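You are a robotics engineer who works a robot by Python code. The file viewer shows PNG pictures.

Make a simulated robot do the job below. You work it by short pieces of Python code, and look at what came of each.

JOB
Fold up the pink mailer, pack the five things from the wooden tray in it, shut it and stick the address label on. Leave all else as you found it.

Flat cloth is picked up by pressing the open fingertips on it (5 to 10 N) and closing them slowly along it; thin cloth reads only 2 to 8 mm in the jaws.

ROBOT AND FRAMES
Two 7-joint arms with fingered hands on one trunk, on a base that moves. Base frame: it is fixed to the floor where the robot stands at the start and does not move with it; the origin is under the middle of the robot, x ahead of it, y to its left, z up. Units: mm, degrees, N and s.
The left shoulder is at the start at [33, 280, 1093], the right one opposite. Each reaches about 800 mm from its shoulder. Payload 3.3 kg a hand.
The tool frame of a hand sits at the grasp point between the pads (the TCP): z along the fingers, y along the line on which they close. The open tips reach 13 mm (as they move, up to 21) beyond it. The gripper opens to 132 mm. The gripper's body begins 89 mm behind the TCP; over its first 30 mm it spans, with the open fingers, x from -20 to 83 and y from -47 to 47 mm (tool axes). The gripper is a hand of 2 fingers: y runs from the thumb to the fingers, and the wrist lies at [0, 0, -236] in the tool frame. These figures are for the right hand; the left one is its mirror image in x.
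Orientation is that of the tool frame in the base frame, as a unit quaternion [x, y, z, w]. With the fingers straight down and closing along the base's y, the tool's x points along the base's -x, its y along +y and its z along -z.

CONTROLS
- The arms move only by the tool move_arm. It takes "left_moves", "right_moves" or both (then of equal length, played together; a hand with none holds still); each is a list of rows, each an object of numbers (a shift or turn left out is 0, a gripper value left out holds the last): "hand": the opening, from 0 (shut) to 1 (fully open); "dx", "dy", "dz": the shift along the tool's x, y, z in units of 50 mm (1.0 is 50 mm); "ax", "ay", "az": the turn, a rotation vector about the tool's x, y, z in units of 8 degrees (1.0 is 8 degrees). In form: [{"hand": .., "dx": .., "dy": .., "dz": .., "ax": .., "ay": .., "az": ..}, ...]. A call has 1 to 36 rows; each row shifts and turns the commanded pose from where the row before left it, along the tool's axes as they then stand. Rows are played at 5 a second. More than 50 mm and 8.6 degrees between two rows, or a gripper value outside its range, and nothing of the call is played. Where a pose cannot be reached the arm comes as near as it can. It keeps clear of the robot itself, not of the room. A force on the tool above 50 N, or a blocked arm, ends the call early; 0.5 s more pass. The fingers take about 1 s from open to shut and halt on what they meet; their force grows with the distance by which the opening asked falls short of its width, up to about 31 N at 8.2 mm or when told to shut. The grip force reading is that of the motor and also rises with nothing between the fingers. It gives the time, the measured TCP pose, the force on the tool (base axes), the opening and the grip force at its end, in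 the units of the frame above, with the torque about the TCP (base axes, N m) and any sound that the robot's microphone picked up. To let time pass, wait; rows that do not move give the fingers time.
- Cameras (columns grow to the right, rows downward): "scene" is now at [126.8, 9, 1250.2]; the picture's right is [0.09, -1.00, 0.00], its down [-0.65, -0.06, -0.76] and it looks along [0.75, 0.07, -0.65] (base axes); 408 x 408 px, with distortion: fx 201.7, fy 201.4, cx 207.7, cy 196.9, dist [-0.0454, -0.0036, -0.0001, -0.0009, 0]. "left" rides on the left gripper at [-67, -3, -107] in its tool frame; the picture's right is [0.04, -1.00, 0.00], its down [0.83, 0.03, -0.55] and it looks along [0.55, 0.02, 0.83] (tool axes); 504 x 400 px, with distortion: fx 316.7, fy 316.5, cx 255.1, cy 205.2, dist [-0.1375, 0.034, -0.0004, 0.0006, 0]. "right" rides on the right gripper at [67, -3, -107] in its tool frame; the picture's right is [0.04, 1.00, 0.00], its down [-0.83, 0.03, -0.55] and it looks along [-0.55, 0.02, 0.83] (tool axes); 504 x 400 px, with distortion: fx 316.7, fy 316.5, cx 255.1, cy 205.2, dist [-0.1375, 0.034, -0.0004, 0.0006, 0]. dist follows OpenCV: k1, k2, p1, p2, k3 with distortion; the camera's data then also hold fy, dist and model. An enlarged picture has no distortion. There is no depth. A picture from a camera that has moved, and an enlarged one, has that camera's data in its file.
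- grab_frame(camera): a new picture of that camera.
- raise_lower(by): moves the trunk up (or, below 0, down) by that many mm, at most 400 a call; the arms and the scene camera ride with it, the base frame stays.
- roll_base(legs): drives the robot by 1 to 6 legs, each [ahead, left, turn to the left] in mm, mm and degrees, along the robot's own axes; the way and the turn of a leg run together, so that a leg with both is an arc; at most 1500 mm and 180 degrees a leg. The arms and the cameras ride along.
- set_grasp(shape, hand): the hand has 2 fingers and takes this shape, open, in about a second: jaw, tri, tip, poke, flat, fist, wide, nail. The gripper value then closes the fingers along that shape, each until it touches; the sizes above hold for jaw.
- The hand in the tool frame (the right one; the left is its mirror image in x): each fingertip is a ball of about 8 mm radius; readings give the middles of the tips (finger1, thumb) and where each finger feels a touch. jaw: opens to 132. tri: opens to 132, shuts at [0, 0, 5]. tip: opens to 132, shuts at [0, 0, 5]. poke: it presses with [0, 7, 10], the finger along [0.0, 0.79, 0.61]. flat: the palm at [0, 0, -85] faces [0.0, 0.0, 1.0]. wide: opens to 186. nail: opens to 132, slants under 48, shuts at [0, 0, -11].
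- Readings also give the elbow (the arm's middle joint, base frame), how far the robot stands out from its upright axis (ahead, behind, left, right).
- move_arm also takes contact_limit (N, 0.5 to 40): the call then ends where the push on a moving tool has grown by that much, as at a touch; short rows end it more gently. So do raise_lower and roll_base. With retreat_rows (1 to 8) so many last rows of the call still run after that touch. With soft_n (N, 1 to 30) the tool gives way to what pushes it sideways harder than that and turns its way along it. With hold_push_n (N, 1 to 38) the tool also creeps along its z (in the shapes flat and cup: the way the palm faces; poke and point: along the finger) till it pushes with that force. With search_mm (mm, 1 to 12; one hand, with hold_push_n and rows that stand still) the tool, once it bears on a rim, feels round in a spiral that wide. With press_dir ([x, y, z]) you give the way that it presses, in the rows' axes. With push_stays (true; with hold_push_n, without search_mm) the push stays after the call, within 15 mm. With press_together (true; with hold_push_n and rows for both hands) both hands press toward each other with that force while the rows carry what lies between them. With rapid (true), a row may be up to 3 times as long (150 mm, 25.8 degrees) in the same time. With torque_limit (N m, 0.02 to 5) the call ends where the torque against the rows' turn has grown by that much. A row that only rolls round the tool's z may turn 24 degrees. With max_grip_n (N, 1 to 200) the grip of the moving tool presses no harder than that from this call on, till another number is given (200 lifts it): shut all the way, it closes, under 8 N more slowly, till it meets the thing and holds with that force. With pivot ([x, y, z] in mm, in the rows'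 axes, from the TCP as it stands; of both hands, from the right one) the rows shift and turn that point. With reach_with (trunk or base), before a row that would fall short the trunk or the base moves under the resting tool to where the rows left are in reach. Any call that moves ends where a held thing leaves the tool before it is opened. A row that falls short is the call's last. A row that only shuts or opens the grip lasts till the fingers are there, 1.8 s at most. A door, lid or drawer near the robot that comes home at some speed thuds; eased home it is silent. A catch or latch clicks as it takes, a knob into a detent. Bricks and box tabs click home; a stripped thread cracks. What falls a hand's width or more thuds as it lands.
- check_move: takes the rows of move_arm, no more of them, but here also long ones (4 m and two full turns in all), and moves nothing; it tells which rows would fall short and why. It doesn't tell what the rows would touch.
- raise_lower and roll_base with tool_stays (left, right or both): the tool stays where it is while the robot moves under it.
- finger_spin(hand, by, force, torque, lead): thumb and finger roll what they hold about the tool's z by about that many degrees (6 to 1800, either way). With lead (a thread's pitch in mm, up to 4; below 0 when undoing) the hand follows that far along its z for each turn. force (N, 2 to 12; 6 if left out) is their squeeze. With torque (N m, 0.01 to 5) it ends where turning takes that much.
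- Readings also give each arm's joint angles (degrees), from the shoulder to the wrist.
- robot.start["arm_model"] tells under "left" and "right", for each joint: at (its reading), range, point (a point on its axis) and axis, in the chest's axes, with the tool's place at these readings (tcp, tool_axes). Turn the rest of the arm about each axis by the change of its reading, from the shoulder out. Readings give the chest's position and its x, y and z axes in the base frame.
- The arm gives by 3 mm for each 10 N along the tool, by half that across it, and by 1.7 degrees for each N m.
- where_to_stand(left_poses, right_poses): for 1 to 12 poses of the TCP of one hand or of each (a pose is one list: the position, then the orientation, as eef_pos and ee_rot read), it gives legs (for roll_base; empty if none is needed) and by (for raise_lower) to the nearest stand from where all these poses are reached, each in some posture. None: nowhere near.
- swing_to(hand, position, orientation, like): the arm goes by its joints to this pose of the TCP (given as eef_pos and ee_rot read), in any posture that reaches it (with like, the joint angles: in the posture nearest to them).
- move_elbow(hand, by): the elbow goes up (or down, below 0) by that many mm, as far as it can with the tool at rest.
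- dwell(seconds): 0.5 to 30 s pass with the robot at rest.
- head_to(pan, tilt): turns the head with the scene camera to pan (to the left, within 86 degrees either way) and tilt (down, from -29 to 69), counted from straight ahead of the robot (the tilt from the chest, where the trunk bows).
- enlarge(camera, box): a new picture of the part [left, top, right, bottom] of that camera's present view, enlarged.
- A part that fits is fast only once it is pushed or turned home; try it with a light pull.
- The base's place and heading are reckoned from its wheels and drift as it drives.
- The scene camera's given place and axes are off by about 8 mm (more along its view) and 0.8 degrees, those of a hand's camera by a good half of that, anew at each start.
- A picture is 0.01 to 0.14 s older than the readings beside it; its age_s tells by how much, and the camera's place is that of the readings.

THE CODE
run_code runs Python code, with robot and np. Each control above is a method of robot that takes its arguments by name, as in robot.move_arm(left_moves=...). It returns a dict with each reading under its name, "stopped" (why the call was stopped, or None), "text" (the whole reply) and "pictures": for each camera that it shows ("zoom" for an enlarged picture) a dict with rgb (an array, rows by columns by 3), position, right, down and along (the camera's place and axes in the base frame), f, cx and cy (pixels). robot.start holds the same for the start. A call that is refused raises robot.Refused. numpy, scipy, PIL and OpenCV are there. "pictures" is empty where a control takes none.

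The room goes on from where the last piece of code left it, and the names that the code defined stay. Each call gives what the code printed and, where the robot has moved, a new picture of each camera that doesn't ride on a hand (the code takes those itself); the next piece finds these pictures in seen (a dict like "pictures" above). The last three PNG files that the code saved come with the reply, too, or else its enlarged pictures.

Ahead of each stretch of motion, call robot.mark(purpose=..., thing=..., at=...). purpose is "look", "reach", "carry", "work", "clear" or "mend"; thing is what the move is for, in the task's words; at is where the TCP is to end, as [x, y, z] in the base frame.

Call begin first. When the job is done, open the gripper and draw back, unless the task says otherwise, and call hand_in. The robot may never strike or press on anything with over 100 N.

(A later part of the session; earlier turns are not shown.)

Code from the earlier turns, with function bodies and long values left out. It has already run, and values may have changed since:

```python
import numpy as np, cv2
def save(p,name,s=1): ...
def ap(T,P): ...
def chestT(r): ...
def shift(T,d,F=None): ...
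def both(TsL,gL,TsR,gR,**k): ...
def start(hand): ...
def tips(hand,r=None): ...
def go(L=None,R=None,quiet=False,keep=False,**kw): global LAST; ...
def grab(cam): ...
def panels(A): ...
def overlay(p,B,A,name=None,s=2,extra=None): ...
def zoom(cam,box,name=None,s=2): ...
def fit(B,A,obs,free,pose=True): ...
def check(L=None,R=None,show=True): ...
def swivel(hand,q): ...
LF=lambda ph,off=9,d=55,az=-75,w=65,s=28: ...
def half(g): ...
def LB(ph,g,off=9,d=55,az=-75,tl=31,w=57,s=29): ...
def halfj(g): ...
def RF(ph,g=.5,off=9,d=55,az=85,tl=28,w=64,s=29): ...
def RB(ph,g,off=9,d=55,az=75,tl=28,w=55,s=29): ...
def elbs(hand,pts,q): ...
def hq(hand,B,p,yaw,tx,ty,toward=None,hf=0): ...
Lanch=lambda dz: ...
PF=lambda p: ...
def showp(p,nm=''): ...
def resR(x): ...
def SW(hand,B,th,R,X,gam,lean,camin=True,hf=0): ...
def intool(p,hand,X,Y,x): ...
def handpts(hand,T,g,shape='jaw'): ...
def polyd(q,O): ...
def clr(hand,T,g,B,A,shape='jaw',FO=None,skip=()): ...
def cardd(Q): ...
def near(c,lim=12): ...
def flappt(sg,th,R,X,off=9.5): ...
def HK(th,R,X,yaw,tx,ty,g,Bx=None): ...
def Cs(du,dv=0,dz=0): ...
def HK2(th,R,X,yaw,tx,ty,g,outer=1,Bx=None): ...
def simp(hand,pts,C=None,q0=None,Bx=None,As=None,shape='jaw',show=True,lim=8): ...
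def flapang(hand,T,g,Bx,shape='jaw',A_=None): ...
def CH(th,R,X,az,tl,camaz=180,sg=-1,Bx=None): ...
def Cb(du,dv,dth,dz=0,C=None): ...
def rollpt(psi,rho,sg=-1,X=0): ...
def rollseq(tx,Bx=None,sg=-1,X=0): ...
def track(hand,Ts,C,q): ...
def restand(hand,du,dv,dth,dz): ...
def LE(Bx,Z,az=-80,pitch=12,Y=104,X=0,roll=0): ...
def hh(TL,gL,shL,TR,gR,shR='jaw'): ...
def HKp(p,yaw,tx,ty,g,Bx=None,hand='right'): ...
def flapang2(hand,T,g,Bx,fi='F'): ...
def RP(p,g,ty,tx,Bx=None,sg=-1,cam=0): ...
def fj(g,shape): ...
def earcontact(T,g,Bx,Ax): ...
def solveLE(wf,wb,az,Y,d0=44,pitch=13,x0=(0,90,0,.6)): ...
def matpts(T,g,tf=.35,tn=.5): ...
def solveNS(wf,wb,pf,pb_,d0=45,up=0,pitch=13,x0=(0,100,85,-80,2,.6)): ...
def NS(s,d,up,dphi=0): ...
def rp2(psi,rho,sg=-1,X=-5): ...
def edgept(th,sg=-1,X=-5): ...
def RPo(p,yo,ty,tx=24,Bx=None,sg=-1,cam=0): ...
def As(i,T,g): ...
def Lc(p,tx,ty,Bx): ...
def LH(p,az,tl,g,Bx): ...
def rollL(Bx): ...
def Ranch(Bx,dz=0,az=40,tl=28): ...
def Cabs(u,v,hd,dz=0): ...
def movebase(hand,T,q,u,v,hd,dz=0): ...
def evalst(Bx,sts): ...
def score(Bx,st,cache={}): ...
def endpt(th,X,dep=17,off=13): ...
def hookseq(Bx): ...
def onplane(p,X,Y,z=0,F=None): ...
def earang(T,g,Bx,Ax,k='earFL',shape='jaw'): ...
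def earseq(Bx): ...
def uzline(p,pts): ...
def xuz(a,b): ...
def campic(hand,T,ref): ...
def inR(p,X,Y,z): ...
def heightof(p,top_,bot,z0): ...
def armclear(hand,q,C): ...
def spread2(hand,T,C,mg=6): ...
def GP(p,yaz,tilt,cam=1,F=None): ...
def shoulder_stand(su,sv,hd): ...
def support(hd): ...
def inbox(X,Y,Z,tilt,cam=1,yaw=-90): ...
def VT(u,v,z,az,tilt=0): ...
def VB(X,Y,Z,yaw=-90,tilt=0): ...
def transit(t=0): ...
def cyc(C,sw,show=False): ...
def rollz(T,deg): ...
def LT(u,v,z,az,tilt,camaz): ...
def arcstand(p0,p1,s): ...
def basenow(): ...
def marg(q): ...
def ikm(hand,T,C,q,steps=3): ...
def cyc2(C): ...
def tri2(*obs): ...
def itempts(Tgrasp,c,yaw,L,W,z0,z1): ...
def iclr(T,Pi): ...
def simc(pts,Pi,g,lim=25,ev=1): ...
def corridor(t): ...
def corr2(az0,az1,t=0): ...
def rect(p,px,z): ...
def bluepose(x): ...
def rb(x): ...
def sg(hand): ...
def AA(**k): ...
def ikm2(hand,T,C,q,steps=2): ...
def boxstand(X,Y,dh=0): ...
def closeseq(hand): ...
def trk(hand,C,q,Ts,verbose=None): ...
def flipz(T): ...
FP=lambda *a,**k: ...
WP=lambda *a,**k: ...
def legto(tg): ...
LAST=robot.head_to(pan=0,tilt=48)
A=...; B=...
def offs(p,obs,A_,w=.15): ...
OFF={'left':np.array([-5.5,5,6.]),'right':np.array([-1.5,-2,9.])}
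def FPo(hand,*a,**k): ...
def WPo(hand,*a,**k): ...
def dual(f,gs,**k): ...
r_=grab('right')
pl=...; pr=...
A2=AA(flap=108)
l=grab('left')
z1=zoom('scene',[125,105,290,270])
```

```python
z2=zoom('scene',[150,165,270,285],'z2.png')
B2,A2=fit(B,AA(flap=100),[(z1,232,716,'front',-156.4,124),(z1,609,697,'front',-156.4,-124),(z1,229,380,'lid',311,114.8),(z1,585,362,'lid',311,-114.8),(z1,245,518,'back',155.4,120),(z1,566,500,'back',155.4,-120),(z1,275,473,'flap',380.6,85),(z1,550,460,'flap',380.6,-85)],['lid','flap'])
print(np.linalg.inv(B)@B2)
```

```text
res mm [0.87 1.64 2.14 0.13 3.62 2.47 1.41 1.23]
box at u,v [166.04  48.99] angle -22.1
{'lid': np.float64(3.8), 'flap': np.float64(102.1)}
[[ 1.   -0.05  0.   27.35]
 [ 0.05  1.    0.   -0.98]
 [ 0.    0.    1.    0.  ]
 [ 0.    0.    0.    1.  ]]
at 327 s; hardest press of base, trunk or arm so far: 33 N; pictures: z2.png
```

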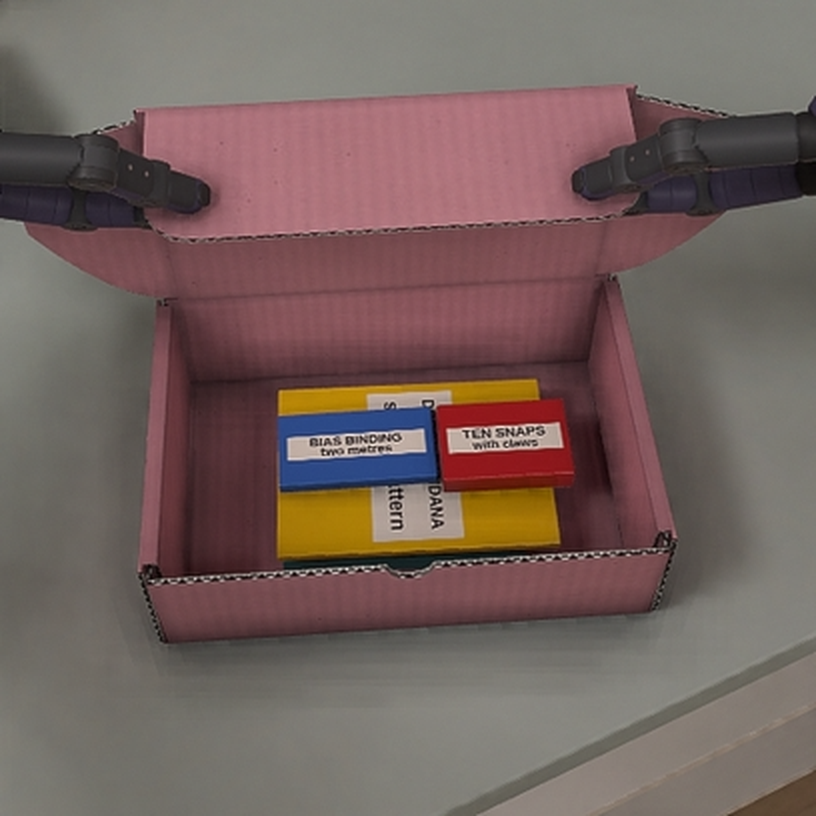

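```python
Bprev=B.copy(); Aprev=dict(A); B=B2; A=AA(lid=0.); g0=0.
for hd in ('left','right'):
    print(hd,ap(np.linalg.inv(shift(B,OFF[hd],B)@panels(A2)[0]['flap']),tips(hd)).mean(0).round(1)-[311.5,0,0],(np.linalg.inv(B)@start(hd))[:3,3].round(),(np.linalg.inv(B)@FPo(hd,102,lid=3.8,fw=6,eta=17))[:3,3].round())
def wingseq(hand):
    S=[('frel',FPo(hand,55,-2,fw=10),.3,AA(flap=50)),('fout',FPo(hand,45,-20,back=48,fw=20),.3,AA(flap=50)),('wpre',WPo(hand,0,20,g0,55,back=42),.35,AA(flap=50)),('w0',WPo(hand,0,18,g0,50),.04,AA(flap=50))]
    S+=[(f'w{o}',WPo(hand,o,t,g0,l),.04,AA(flap=50,wing=o)) for o,t,l in ((20,16,47),(50,8,44),(80,-6,42),(97,-16,42))]
    S+=[(f'l{g}',WPo(hand,96,-16,g,l),.04,AA(flap=50,wing=96,lid=g)) for g,l in ((15,40),(30,37),(48,34))]
    return S
for hd in ('left','right'):
    S=wingseq(hd); print(trk(hd,chestT(LAST),np.array(LAST[hd+'_joint angles']),[start(hd)]+[s[1] for s in S],S)[1])
```

```text
left [47.3 87.5 -2.1] [ 18.  98. 228.] [ 15.  98. 226.]
right [ 53.6 -88.6  -0.4] [ 13. -95. 231.] [ 19. -95. 229.]
   frel  [ 71  39 -87  72 -22  36 -84] 0.0 elb [134 550 438] [ 98. 285.] flap:15(Ttip)
   fout  [ 65  52 -77  91 -20  22 -57] 0.0 elb [114 616 435] [ 83. 305.] 
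   wpre  [ 76  45 -92  69 -32  31 -33] 0.0 elb [133 578 461] [ 94. 280.] 
   w0    [ 79  35 -97  60 -33  31 -32] 0.0 elb [142 528 462] [110. 269.] wingL:-4(Ttip)
   w20   [ 73  44 -88  87 -33  -1 -15] 0.0 elb [132 575 450] [ 82. 276.] wingL:-2(Ttip)
   w50   [ 75  41 -90 103 -38 -33  14] 0.0 elb [136 557 451] [102. 283.] wingL:1(Ftip)
   w80   [ 81  27 -96 103 -56 -46  50] 0.0 elb [144 483 469] [151. 288.] wingL:-2(Ftip)
   w97   [ 83  18 -98  98 -65 -48  67] 0.0 elb [138 439 477] [168. 288.] wingL:-4(Ftip)
   l15   [  78   17 -108  107  -59  -72   71] 0.0 elb [132 437 447] [139. 240.] wingL:-4(Ftip)
   l30   [  75    9 -125  104  -48  -90   76] 0.0 elb [115 404 425] [124. 183.] wingL:-4(Ftip)
   l48   [  63   -3 -138   85  -50 -105   91] 0.0 elb [ 65 365 366] [117. 102.] wingL:-4(Ftip)
e0 m9(q3@10) c48 v0
   frel  [ 77  29 -94  55 -22  51 -86] 0.0 elb [-201 -219  450] [575. 288.] flap:17(Ftip)
   fout  [ 73  44 -85  76 -22  35 -59] 0.0 elb [-267 -261  449] [606. 308.] 
   wpre  [  82   31 -103   46  -30   48  -35] 0.0 elb [-207 -229  470] [653. 283.] 
   w0    [  82   21 -112   35  -25   51  -31] 0.0 elb [-169 -192  465] [617. 272.] wingR:-0(Ttip)
   w20   [ 77  37 -92  73 -34  11 -21] 0.0 elb [-231 -244  458] [580. 279.] wingR:0(Ttip)
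   w50   [ 76  38 -90  94 -37 -23   6] 0.0 elb [-237 -246  453] [520. 286.] wingR:1(Ftip)
   w80   [ 82  27 -96  98 -48 -39  36] 0.0 elb [-191 -216  471] [463. 291.] wingR:-0(Ftip)
   w97   [ 84  20 -99  95 -55 -43  52] 0.0 elb [-164 -189  479] [434. 291.] wingR:-1(Ftip)
   l15   [  77   25 -109  107  -25  -66   33] 0.0 elb [-190 -206  442] [425. 243.] wingR:-1(Ftip)
   l30   [  89    0 -146  105  -28  -81   77] 0.0 elb [-117 -112  485] [411. 999.] wingR:-0(Ftip)
   l48   [  67   -8 -146   82  -66 -100  112] 0.0 elb [-134  -59  379] [377. 999.] wingR:-0(Ftip)
e0 m0(q3@10) c377 v-261
at 327 s; hardest press of base, trunk or arm so far: 33 N; pictures: none, as the robot has not moved
```

```python
rr={'left':47.5,'right':53.3}
pl,pr=dual(lambda hd:[FPo(hd,p,t,lid=g,fw=f,eta=18,r=rr[hd],dz=dz,dx=dx) for p,t,g,f,dz,dx in ((85,4,3,8,0,0),(58,-4,2,10,0.5,-1))],[0]*3,astep=7.8); print(len(pl))
if check(pl,pr):
    go(pl,pr,keep=True); print(LAST['left_moment'],LAST['right_moment'])
    robot.mark(purpose='clear',thing="mailer's tuck flap",at=[float(x) for x in FPo('right',45,-20,back=48,fw=20)[:3,3]])
    go([(start('left'),.36)],[(start('right'),.36)],keep=True)
z1=zoom('scene',[125,105,290,270]); overlay(z1,B,AA(flap=50),'z1.png'); l=grab('left'); overlay(l,shift(B,OFF['left'],B),AA(flap=50),'l.png');
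```

```text
10
OK
  R elbow min v -229.0 end [-214. -229.  447.] [ 76.  32. -98.  60. -13.  50. -84.]
  L elbow end [137. 552. 453.] [  77.   40. -104.   75.   -1.   37.  -76.]
   left off target [-1.58 -0.17  2.9 ] 0.4
   right off target [ 2.19  0.56 -0.29] 0.3
t 329.7 stopped: None
  L pos [ 646.9  101.2 1028.2] uvz [ 224.79  129.56 1028.2 ] F [-1.1 -1.9  0.6] w 2.4 gf 31.0 q [  77   40 -106   76    0   37  -76] elb [ 136  555 1218]
  R pos [ 556.1  -65.6 1030.9] uvz [ 154.99  -47.06 1030.9 ] F [ 2.5  2.5 -0.2] w 1.7 gf 30.5 q [ 76  32 -98  60 -13  50 -84] elb [-218 -227 1210]
   left_touch: [[0.5, 0.2, 2.6], [0.1, -2.8, 4.2]] | right_touch: [[-0.2, 2.9, 4.2], [-0.3, -0.3, 3.4]] | hardest press of base, trunk or arm so far: 33 N
[-0.05, 0.03, -0.12] [0.05, -0.03, 0.12]
   left off target [-2.88 -0.57  2.  ] 0.3
   right off target [-0.41 -0.04  0.61] 0.2
t 331.7 stopped: None
  L pos [ 645.6  100.8 1027.3] uvz [ 223.54  129.   1027.3 ] F [ 0.2 -0.3 -0.2] w 47.7 gf 0.0 q [  77   40 -106   76    0   37  -76] elb [ 136  555 1218]
  R pos [ 553.5  -66.2 1031.8] uvz [ 152.48  -47.97 1031.8 ] F [0.4 0.9 0.3] w 48.0 gf 0.1 q [ 76  32 -98  61 -13  49 -84] elb [-220 -226 1212]
   left_mean force: [-0.14, -0.15, 0.31] | right_mean force: [0.35, 0.29, -0.31] | hardest press of base, trunk or arm so far: 33 N
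at 332 s; hardest press of base, trunk or arm so far: 33 N; pictures: scene, z1.png, l.png
```

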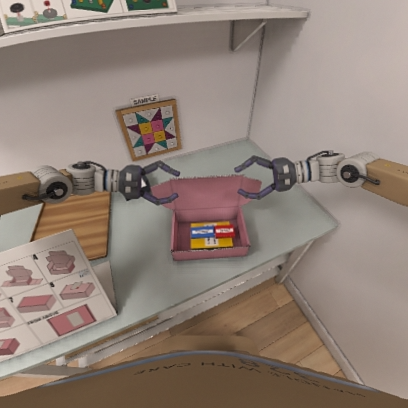

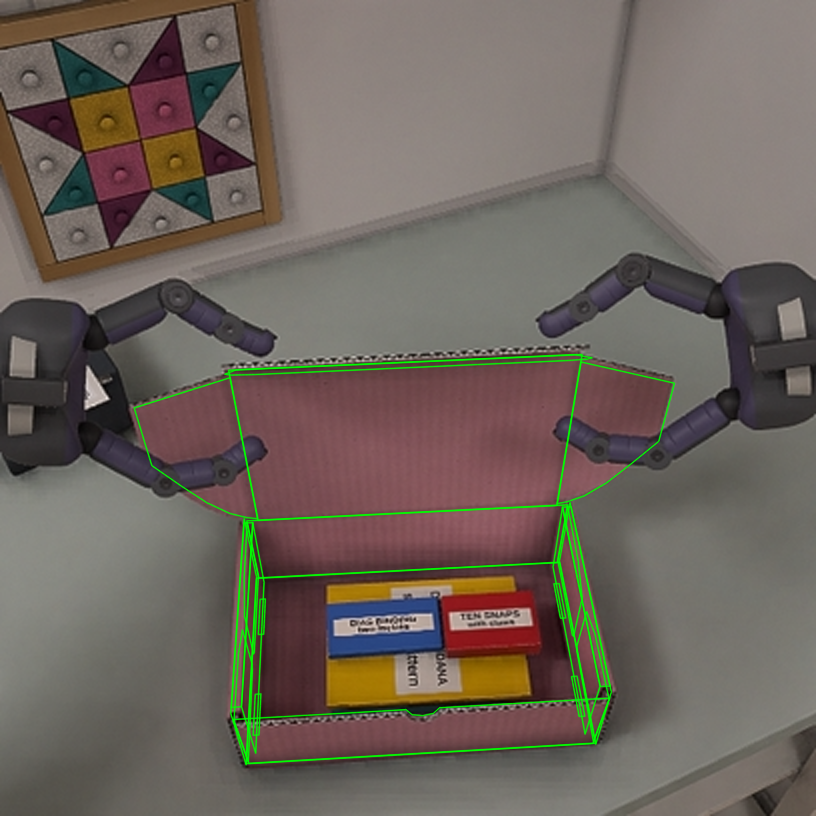

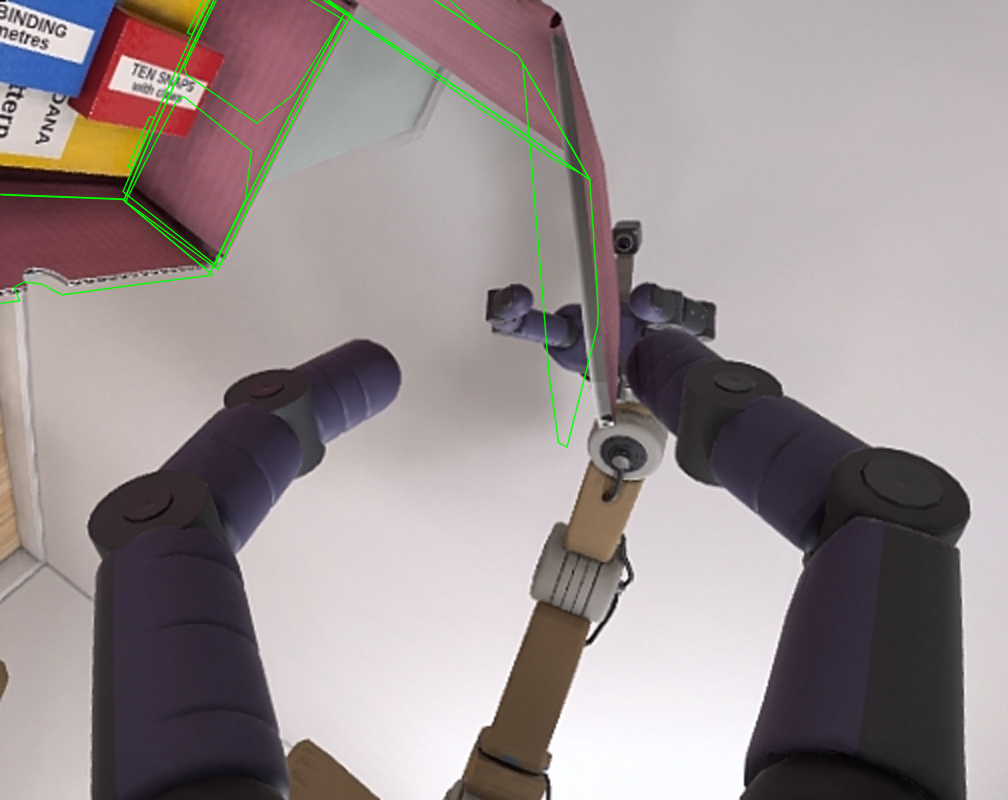

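```python
B,A=fit(B,AA(flap=48),[(z1,231,722,'front',-156.4,124),(z1,611,700,'front',-156.4,-124),(z1,133,404,'wingL',281.4,181.6),(z1,674,378,'wingR',281.4,-181.6),(z1,243,765,'front',-80.2,124),(z1,600,745,'front',-80.2,-124),(z1,260,363,'flap',380.6,85),(z1,553,349,'flap',380.6,-85)],['lid','flap'])
g0=A['lid']
oL=offs(l,[(556,22,'lid',311.5,114.8),(607,425,'flap',380.6,92),(345,8,'back',155.4,-122),(218,264,'front',-156.4,-122)],A)
pl,pr=dual(lambda hd:[shift(FPo(hd,50,-8,back=40,fw=14,eta=18),[0,0,-4],B),FPo(hd,40,-22,back=72,fw=20,eta=14,r=35),WPo(hd,0,19,g0,55,back=44)],[.36,.36,.36,.36])
simp('left',pl,lim=30); print(len(pl)); check(pl,pr)
```

```text
res mm [0.42 0.31 0.52 1.49 2.99 4.48 1.54 0.8 ]
box at u,v [164.32  49.9 ] angle -22.0
{'lid': np.float64(-2.5), 'flap': np.float64(49.8)}
offset (box axes) [-2.9  2.7  7.3] res [0.6 0.7 1.3 2. ]
0 [ 29 108 270] [  77   41 -104   75   -1   38  -72] e 0.0 elb [135 559 458] flap:11(Ttip) armcard 130
1 [ 32 126 279] [  77   45 -103   77   -2   37  -66] e 0.0 elb [132 575 462] flap:24(Ttip) armcard 132
2 [ 34 138 282] [  76   47 -100   79   -3   36  -60] e 0.0 elb [128 587 460]  armcard 131
3 [ 33 148 283] [ 73  49 -98  80  -2  35 -54] e 0.0 elb [124 598 454]  armcard 123
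4 [ 33 156 284] [ 71  51 -95  82  -2  34 -48] e 0.0 elb [118 608 449]  armcard 115
5 [ 34 164 284] [ 69  52 -93  83  -2  32 -42] e 0.0 elb [114 616 446]  armcard 110
6 [ 38 173 279] [ 73  53 -94  83  -8  31 -37] e 0.0 elb [118 616 459]  armcard 121
7 [ 45 184 266] [ 76  51 -96  80 -15  31 -34] e 0.0 elb [123 608 467]  armcard 130
8 [ 54 194 249] [ 79  48 -98  75 -20  33 -30] e 0.0 elb [129 593 473]  armcard 138
9 [ 62 203 232] [  80   45 -100   68  -25   35  -29] e 0.0 elb [135 575 475]  armcard 146
10 [ 67 208 223] [  81   42 -101   64  -27   37  -28] e 0.0 elb [138 563 476] wingL:30(Ttip) armcard 150
11
OK
  R elbow min v -254.0 end [-176. -198.  469.] [  82.   22. -105.   28.  -36.   59.  -40.]
  L elbow end [138. 563. 476.] [  81.   42. -101.   64.  -27.   37.  -28.]
at 332 s; hardest press of base, trunk or arm so far: 33 N; pictures: scene
```

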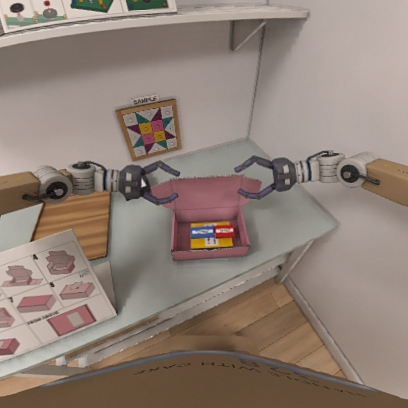

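```python
pl,pr=dual(lambda hd:[shift(FPo(hd,50,-10,back=38,fw=16,eta=20),[0,0,-6],B),WPo(hd,0,22,g0,54,back=40)],[.36,.36,.36])
simp('left',pl,lim=30); print(len(pl))
if check(pl+[(WPo('left',0,22,g0,50),.2)],pr+[(WPo('right',0,22,g0,50),.2)]):
    robot.mark(purpose='reach',thing="lid's wings",at=[float(x) for x in WPo('right',0,22,g0,50)[:3,3]])
    go(pl,pr,keep=True)
l=grab('left'); r_=grab('right'); overlay(l,shift(B,OFF['left'],B),A,'l.png'); overlay(r_,shift(B,OFF['right'],B),A,'r.png'); z1=zoom('scene',[110,100,305,295]); overlay(z1,B,A,'z1.png',extra=np.r_[tips('left'),tips('right')]);
```

```text
0 [ 28 106 270] [  77   41 -105   76   -1   36  -72] e 0.0 elb [135 560 459] flap:10(Ttip) armcard 129
1 [ 30 120 278] [  78   45 -103   80   -3   33  -66] e 0.0 elb [132 577 464] flap:19(Ttip) armcard 131
2 [ 33 133 280] [  78   47 -101   82   -5   31  -59] e 0.0 elb [130 588 467] flap:29(Ttip) armcard 133
3 [ 37 146 279] [  79   49 -101   83   -9   29  -53] e 0.0 elb [129 594 473]  armcard 137
4 [ 41 158 275] [  80   49 -100   83  -12   28  -47] e 0.0 elb [128 597 477]  armcard 139
5 [ 46 170 268] [  81   49 -100   82  -16   28  -41] e 0.0 elb [129 597 480]  armcard 141
6 [ 52 181 258] [  81   49 -100   79  -19   28  -35] e 0.0 elb [130 594 481]  armcard 142
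7 [ 58 192 244] [  81   47 -100   76  -23   29  -30] e 0.0 elb [133 586 481]  armcard 143
8 [ 63 200 230] [  81   45 -100   71  -25   30  -26] e 0.0 elb [135 576 478] wingL:27(Ttip) armcard 144
9 [ 66 204 222] [  81   44 -101   69  -26   31  -25] e 0.0 elb [136 570 477] wingL:26(Ttip) armcard 145
10
OK
  R elbow min v -248.0 end [-161. -179.  464.] [  81.   18. -104.   29.  -37.   49.  -37.]
  L elbow end [142. 529. 471.] [  81.   36. -102.   62.  -28.   29.  -24.]
   left off target [-0.03 -1.01  1.  ] 0.3
   right off target [ 0.44 -0.91  2.1 ] 0.3
t 334.8 stopped: None
  L pos [733.9 174.3 983.5] uvz [302.23 212.72 983.5 ] F [ 0.1 -0.1 -0.2] w 47.7 gf 0.1 q [ 81  45 -98  71 -28  30 -25] elb [ 135  578 1236]
  R pos [ 541.8 -180.9  987.6] uvz [ 154.85 -163.25  987.6 ] F [-0.5  0.5  0.1] w 48.0 gf 0.2 q [  82   30 -100   44  -37   46  -37] elb [-201 -224 1237]
   hardest press of base, trunk or arm so far: 33 N
at 335 s; hardest press of base, trunk or arm so far: 33 N; pictures: scene, l.png, r.png, z1.png
```

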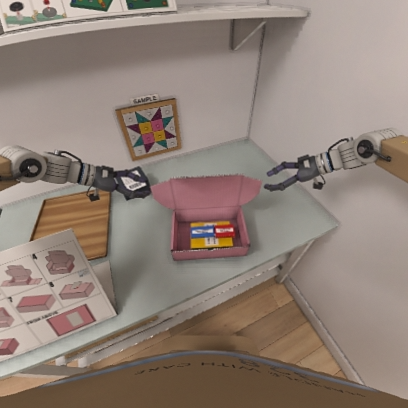

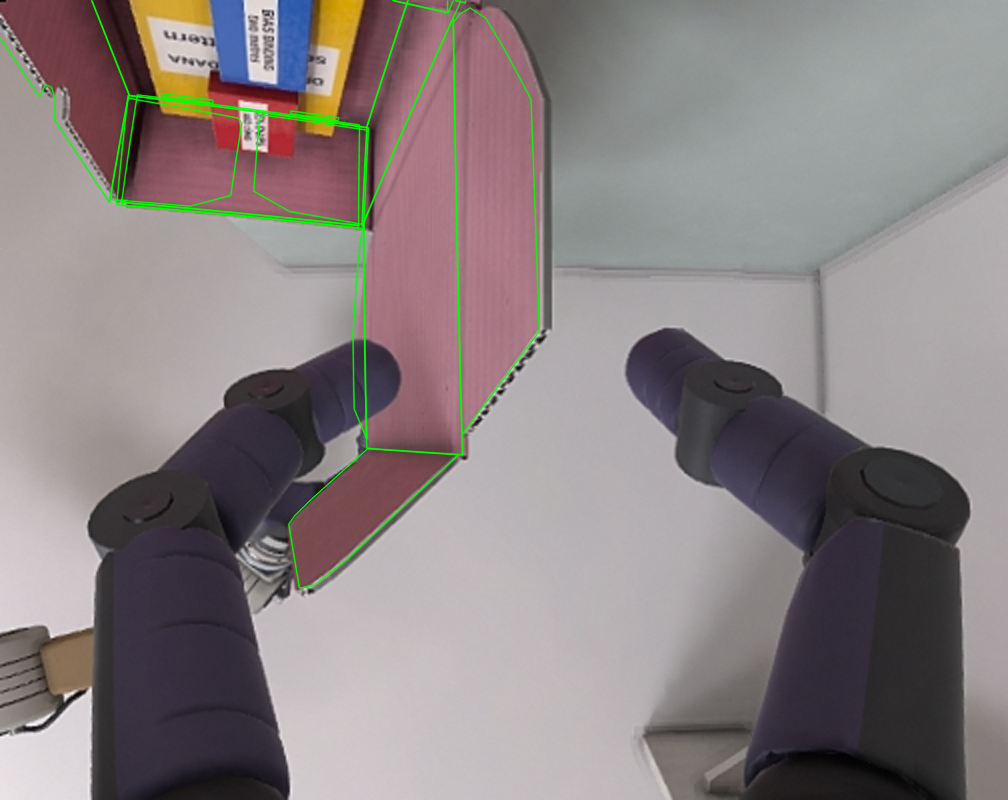

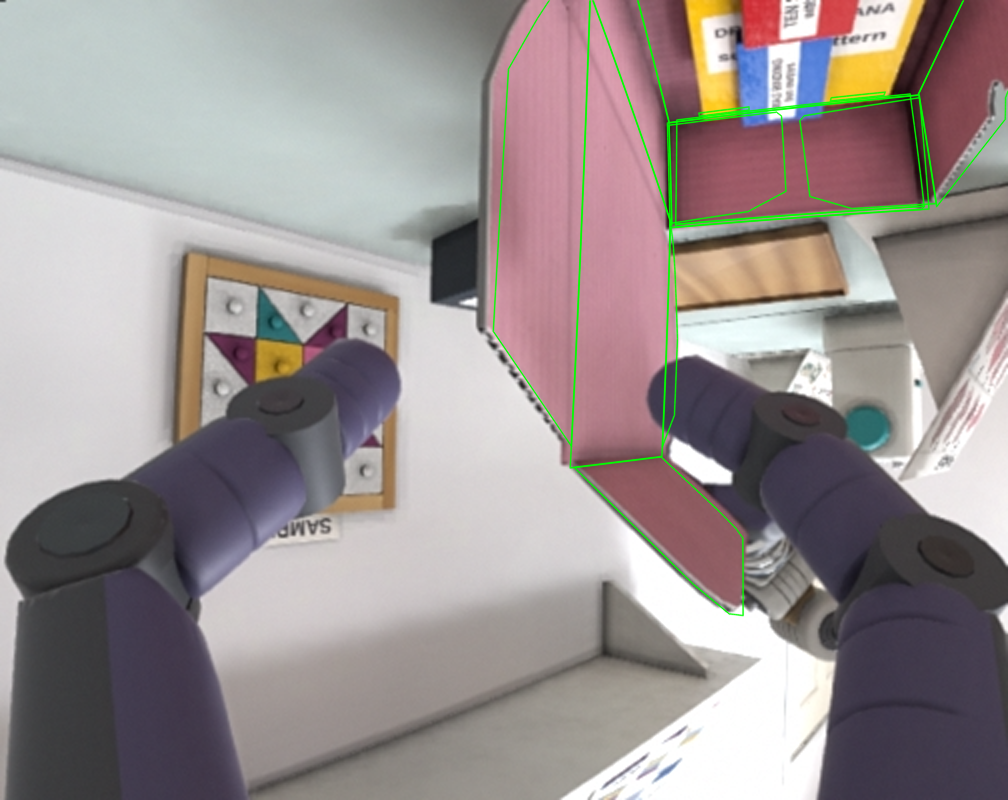

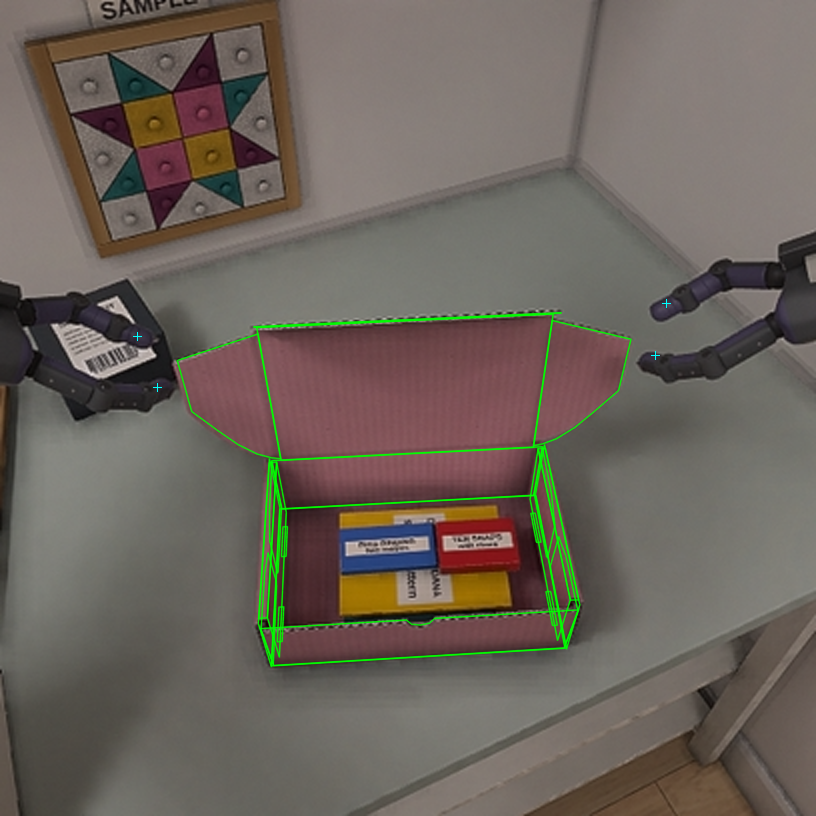

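```python
OFF={'left':np.array([-3.5,4.5,6.]),'right':np.array([1.,-3,8.])}
pl,pr=dual(lambda hd:[WPo(hd,2,20,g0,51,back=14,dx=2),WPo(hd,4,18,g0,50)],[.36,.3,.2])
pl.append((WPo('left',9,13,g0,50),0.)); pr.append((WPo('right',9,13,g0,50),0.))
if check(pl,pr):
    go(pl,pr,keep=True,quiet=True); go([(start('left'),0.)],[(start('right'),0.)],keep=True)
    print(LAST['left_fingertips'],LAST['right_fingertips'],LAST['left_moment'],LAST['right_moment'])
A2=AA(wing=9)
l=grab('left'); r_=grab('right'); overlay(l,shift(B,OFF['left'],B),A2,'l.png'); overlay(r_,shift(B,OFF['right'],B),A2,'r.png');
```

```text
OK
  R elbow min v -198.0 end [-172. -195.  465.] [  81.   21. -103.   37.  -36.   45.  -35.]
  L elbow end [142. 536. 469.] [  80.   37. -100.   65.  -29.   27.  -24.]
   left off target [-2.65 -0.31 -0.3 ] 0.4
   right off target [0.12 0.47 0.4 ] 0.4
t 337.3 stopped: None
  L pos [720.8 145.  958.8] uvz [292.8  182.04 958.8 ] F [-0.4 -0.7  0.8] w 2.8 gf 31.3 q [  82   38 -103   68  -27   26  -22] elb [ 138  545 1234]
  R pos [ 561.1 -156.3  961.5] uvz [ 171.01 -136.48  961.5 ] F [ 1.1  2.3 -0.1] w 1.6 gf 31.5 q [  81   24 -102   41  -37   43  -36] elb [-181 -199 1228]
   left_mean force: [-0.3, -1.28, -0.17] | left_touch: [[0.7, -0.2, 4.4], [-1.6, -3.7, 2.9]] | right_mean force: [0.58, 1.43, -0.28] | right_touch: [[-2.1, 0.5, 5.5], [1.0, -4.9, 3.6]] | hardest press of base, trunk or arm so far: 33 N
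[[0.5, 4.2, 3.1], [0.0, -9.2, 3.1]] [[0.4, 4.2, 3.5], [0.4, -8.8, 3.8]] [-0.02, 0.0, -0.07] [0.05, -0.02, 0.07]
at 337 s; hardest press of base, trunk or arm so far: 33 N; pictures: scene, l.png, r.png
```

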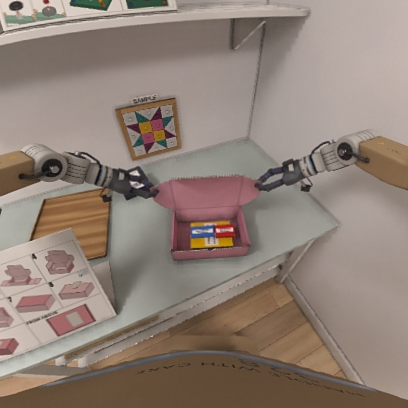

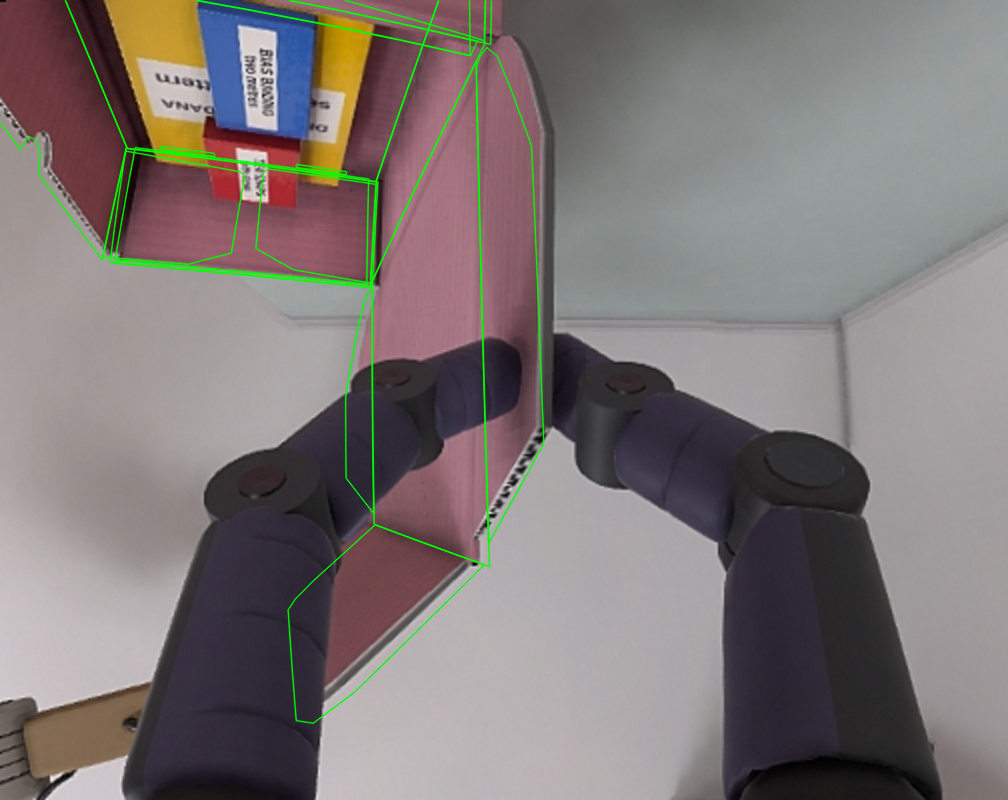

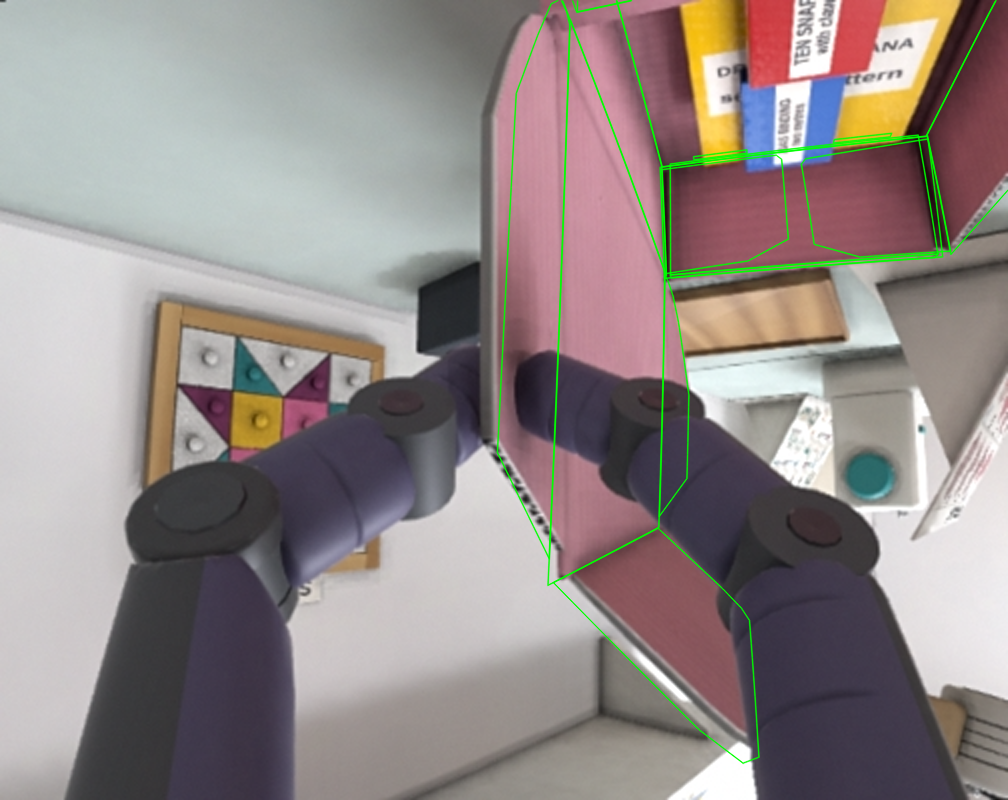

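```python
pl,pr=dual(lambda hd:[WPo(hd,o,t,g0,l_,dz=-1) for o,t,l_ in ((22,15,48),(38,12,46),(56,7,44))],[0]*4,astep=7.5); print(len(pl))
if check(pl,pr):
    robot.mark(purpose='work',thing="lid's wings",at=[float(x) for x in WPo('right',97,-16,g0,42)[:3,3]])
    go(pl,pr,keep=True)
print(LAST['left_fingertips'],LAST['right_fingertips'],LAST['left_moment'],LAST['right_moment'])
A2=AA(wing=56)
l=grab('left'); r_=grab('right'); overlay(l,shift(B,OFF['left'],B),A2,'l.png'); overlay(r_,shift(B,OFF['right'],B),A2,'r.png'); z1=zoom('scene',[125,105,290,270]); overlay(z1,B,A2,'z1.png');
```

```text
7
OK
  R elbow min v -245.0 end [-227. -236.  442.] [ 73.  35. -83.  93. -45. -27.  11.]
  L elbow end [144. 534. 470.] [ 81.  37. -96. 102. -42. -34.  27.]
   left off target [-2.38 -0.55  1.81] 0.2
   right off target [-1.91 -0.59  1.81] 0.0
t 339.5 stopped: None
  L pos [678.9 141.4 961.8] uvz [251.65 173.36 961.8 ] F [ 0.4  1.  -0.6] w 2.8 gf 31.2 q [ 80  37 -95 103 -43 -35  27] elb [ 141  535 1229]
  R pos [ 539.6 -119.8  963.8] uvz [ 145.22 -102.87  963.8 ] F [-0.3 -1.2  0.1] w 1.8 gf 30.3 q [ 74  35 -83  94 -45 -28  12] elb [-233 -238 1211]
   left_touch: [[1.3, -0.5, 3.7], [-0.5, -3.8, 3.3]] | right_touch: [[-1.1, -1.5, 4.1], [1.0, -4.9, 2.7]] | hardest press of base, trunk or arm so far: 33 N
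[[0.5, 4.2, 3.1], [0.0, -9.2, 3.1]] [[-0.3, 3.2, 2.5], [0.4, -8.8, 3.8]] [-0.02, -0.01, -0.01] [-0.05, -0.02, 0.02]
at 340 s; hardest press of base, trunk or arm so far: 33 N; pictures: scene, l.png, r.png, z1.png
```

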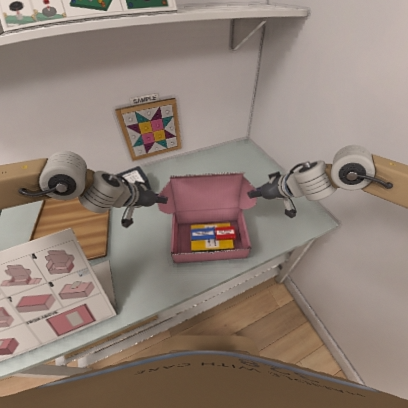

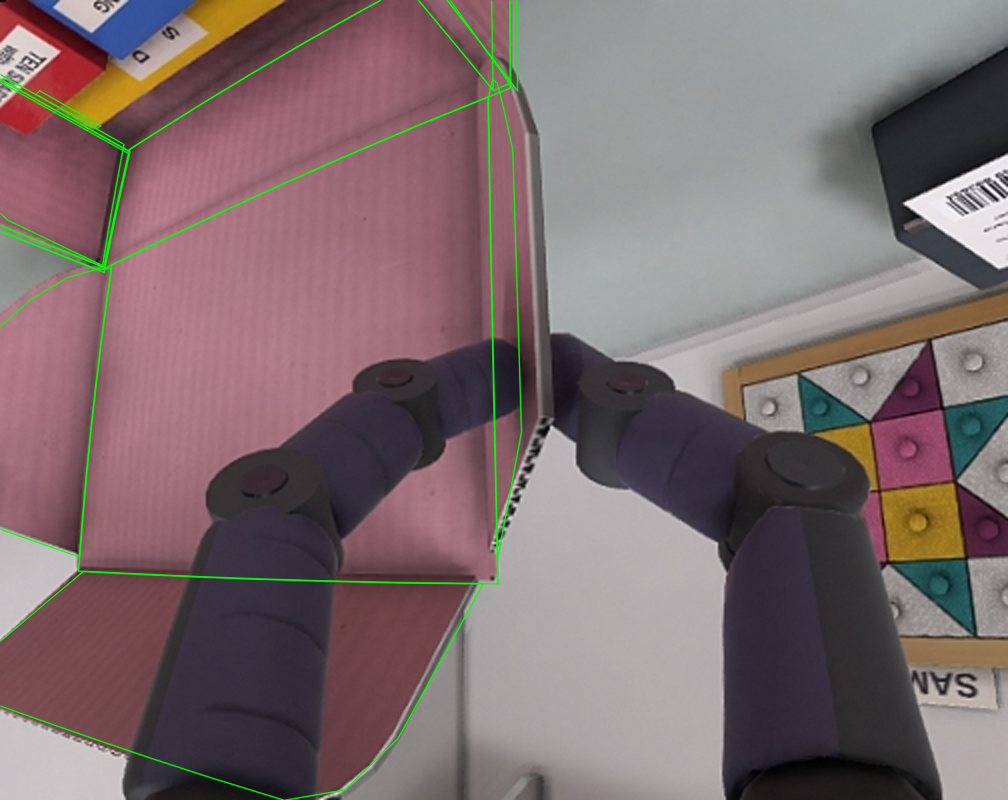

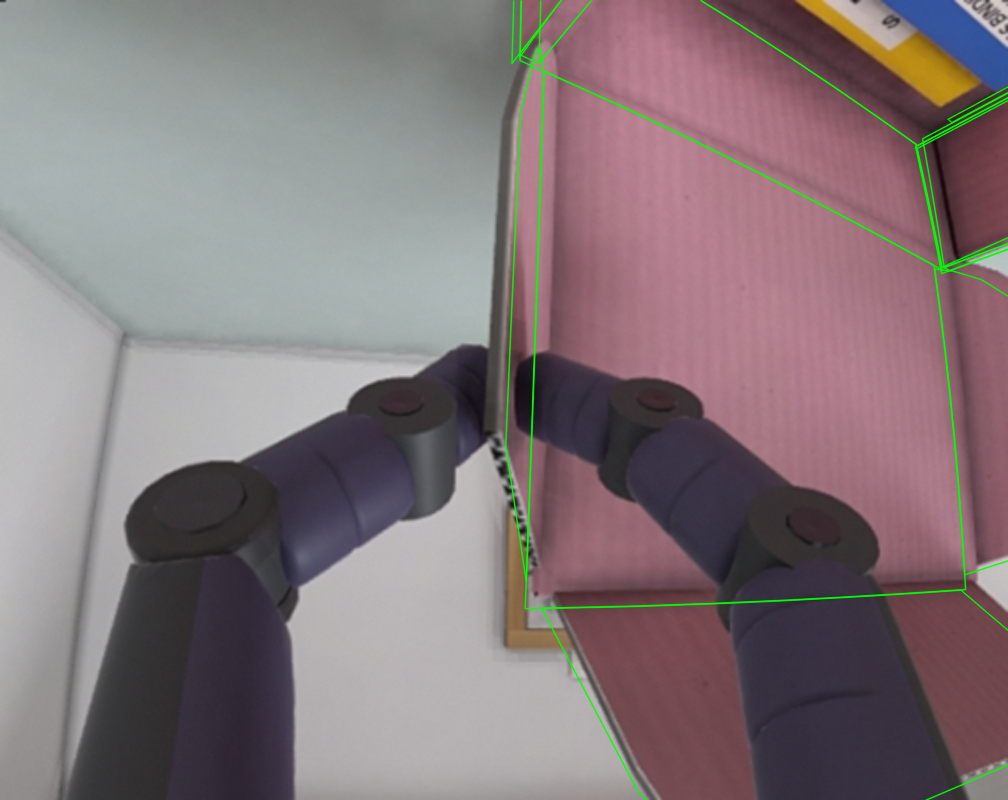

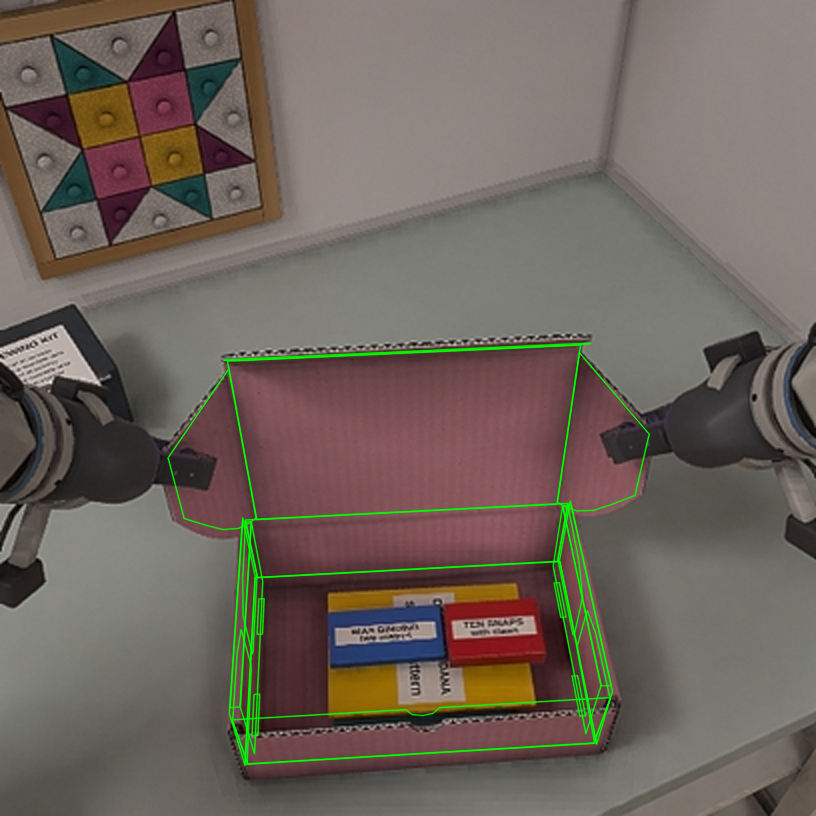

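```python
pl,pr=dual(lambda hd:[WPo(hd,o,t,g0,l_,dz=-1) for o,t,l_ in ((72,0,43),(87,-7,42),(102,-14,42))],[0]*4,astep=7.5); print(len(pl))
if check(pl,pr): go(pl,pr,keep=True)
print(LAST['left_fingertips'],LAST['right_fingertips'],LAST['left_moment'],LAST['right_moment'])
A2=AA(wing=98)
l=grab('left'); r_=grab('right'); save(l,'l.png',2); save(r_,'r.png',2); z2=zoom('scene',[150,160,275,285],'z2.png')
```

```text
5
OK
  R elbow min v -230.0 end [-155. -164.  440.] [ 74.  15. -81.  86. -70. -50.  52.]
  L elbow end [128. 410. 465.] [ 81.  12. -91.  90. -76. -48.  74.]
   left off target [-0.94 -0.06  1.27] 0.6
   right off target [-2.91 -0.73  2.37] 0.6
t 341.0 stopped: None
  L pos [654.3 110.8 961.7] uvz [230.96 139.99 961.7 ] F [0.3 3.  0.8] w 2.0 gf 30.7 q [ 82  12 -93  92 -77 -47  77] elb [ 128  410 1235]
  R pos [551.2 -81.4 964.8] uvz [152.05 -63.34 964.8 ] F [-1.6 -2.6  1.1] w 1.9 gf 30.7 q [ 74  15 -80  89 -71 -52  53] elb [-157 -165 1199]
   left_touch: [[0.1, -0.8, 3.3], [1.6, -3.4, 4.3]] | right_touch: [[-0.3, -1.2, 2.6], [-0.2, -4.4, 4.5]] | hardest press of base, trunk or arm so far: 33 N
[[-0.8, 3.9, 4.0], [0.0, -9.2, 3.1]] [[0.8, 4.1, 4.4], [0.3, -8.3, 3.1]] [0.0, -0.06, 0.08] [-0.02, -0.02, -0.09]
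at 341 s; hardest press of base, trunk or arm so far: 33 N; pictures: scene, l.png, r.png, z2.png
```

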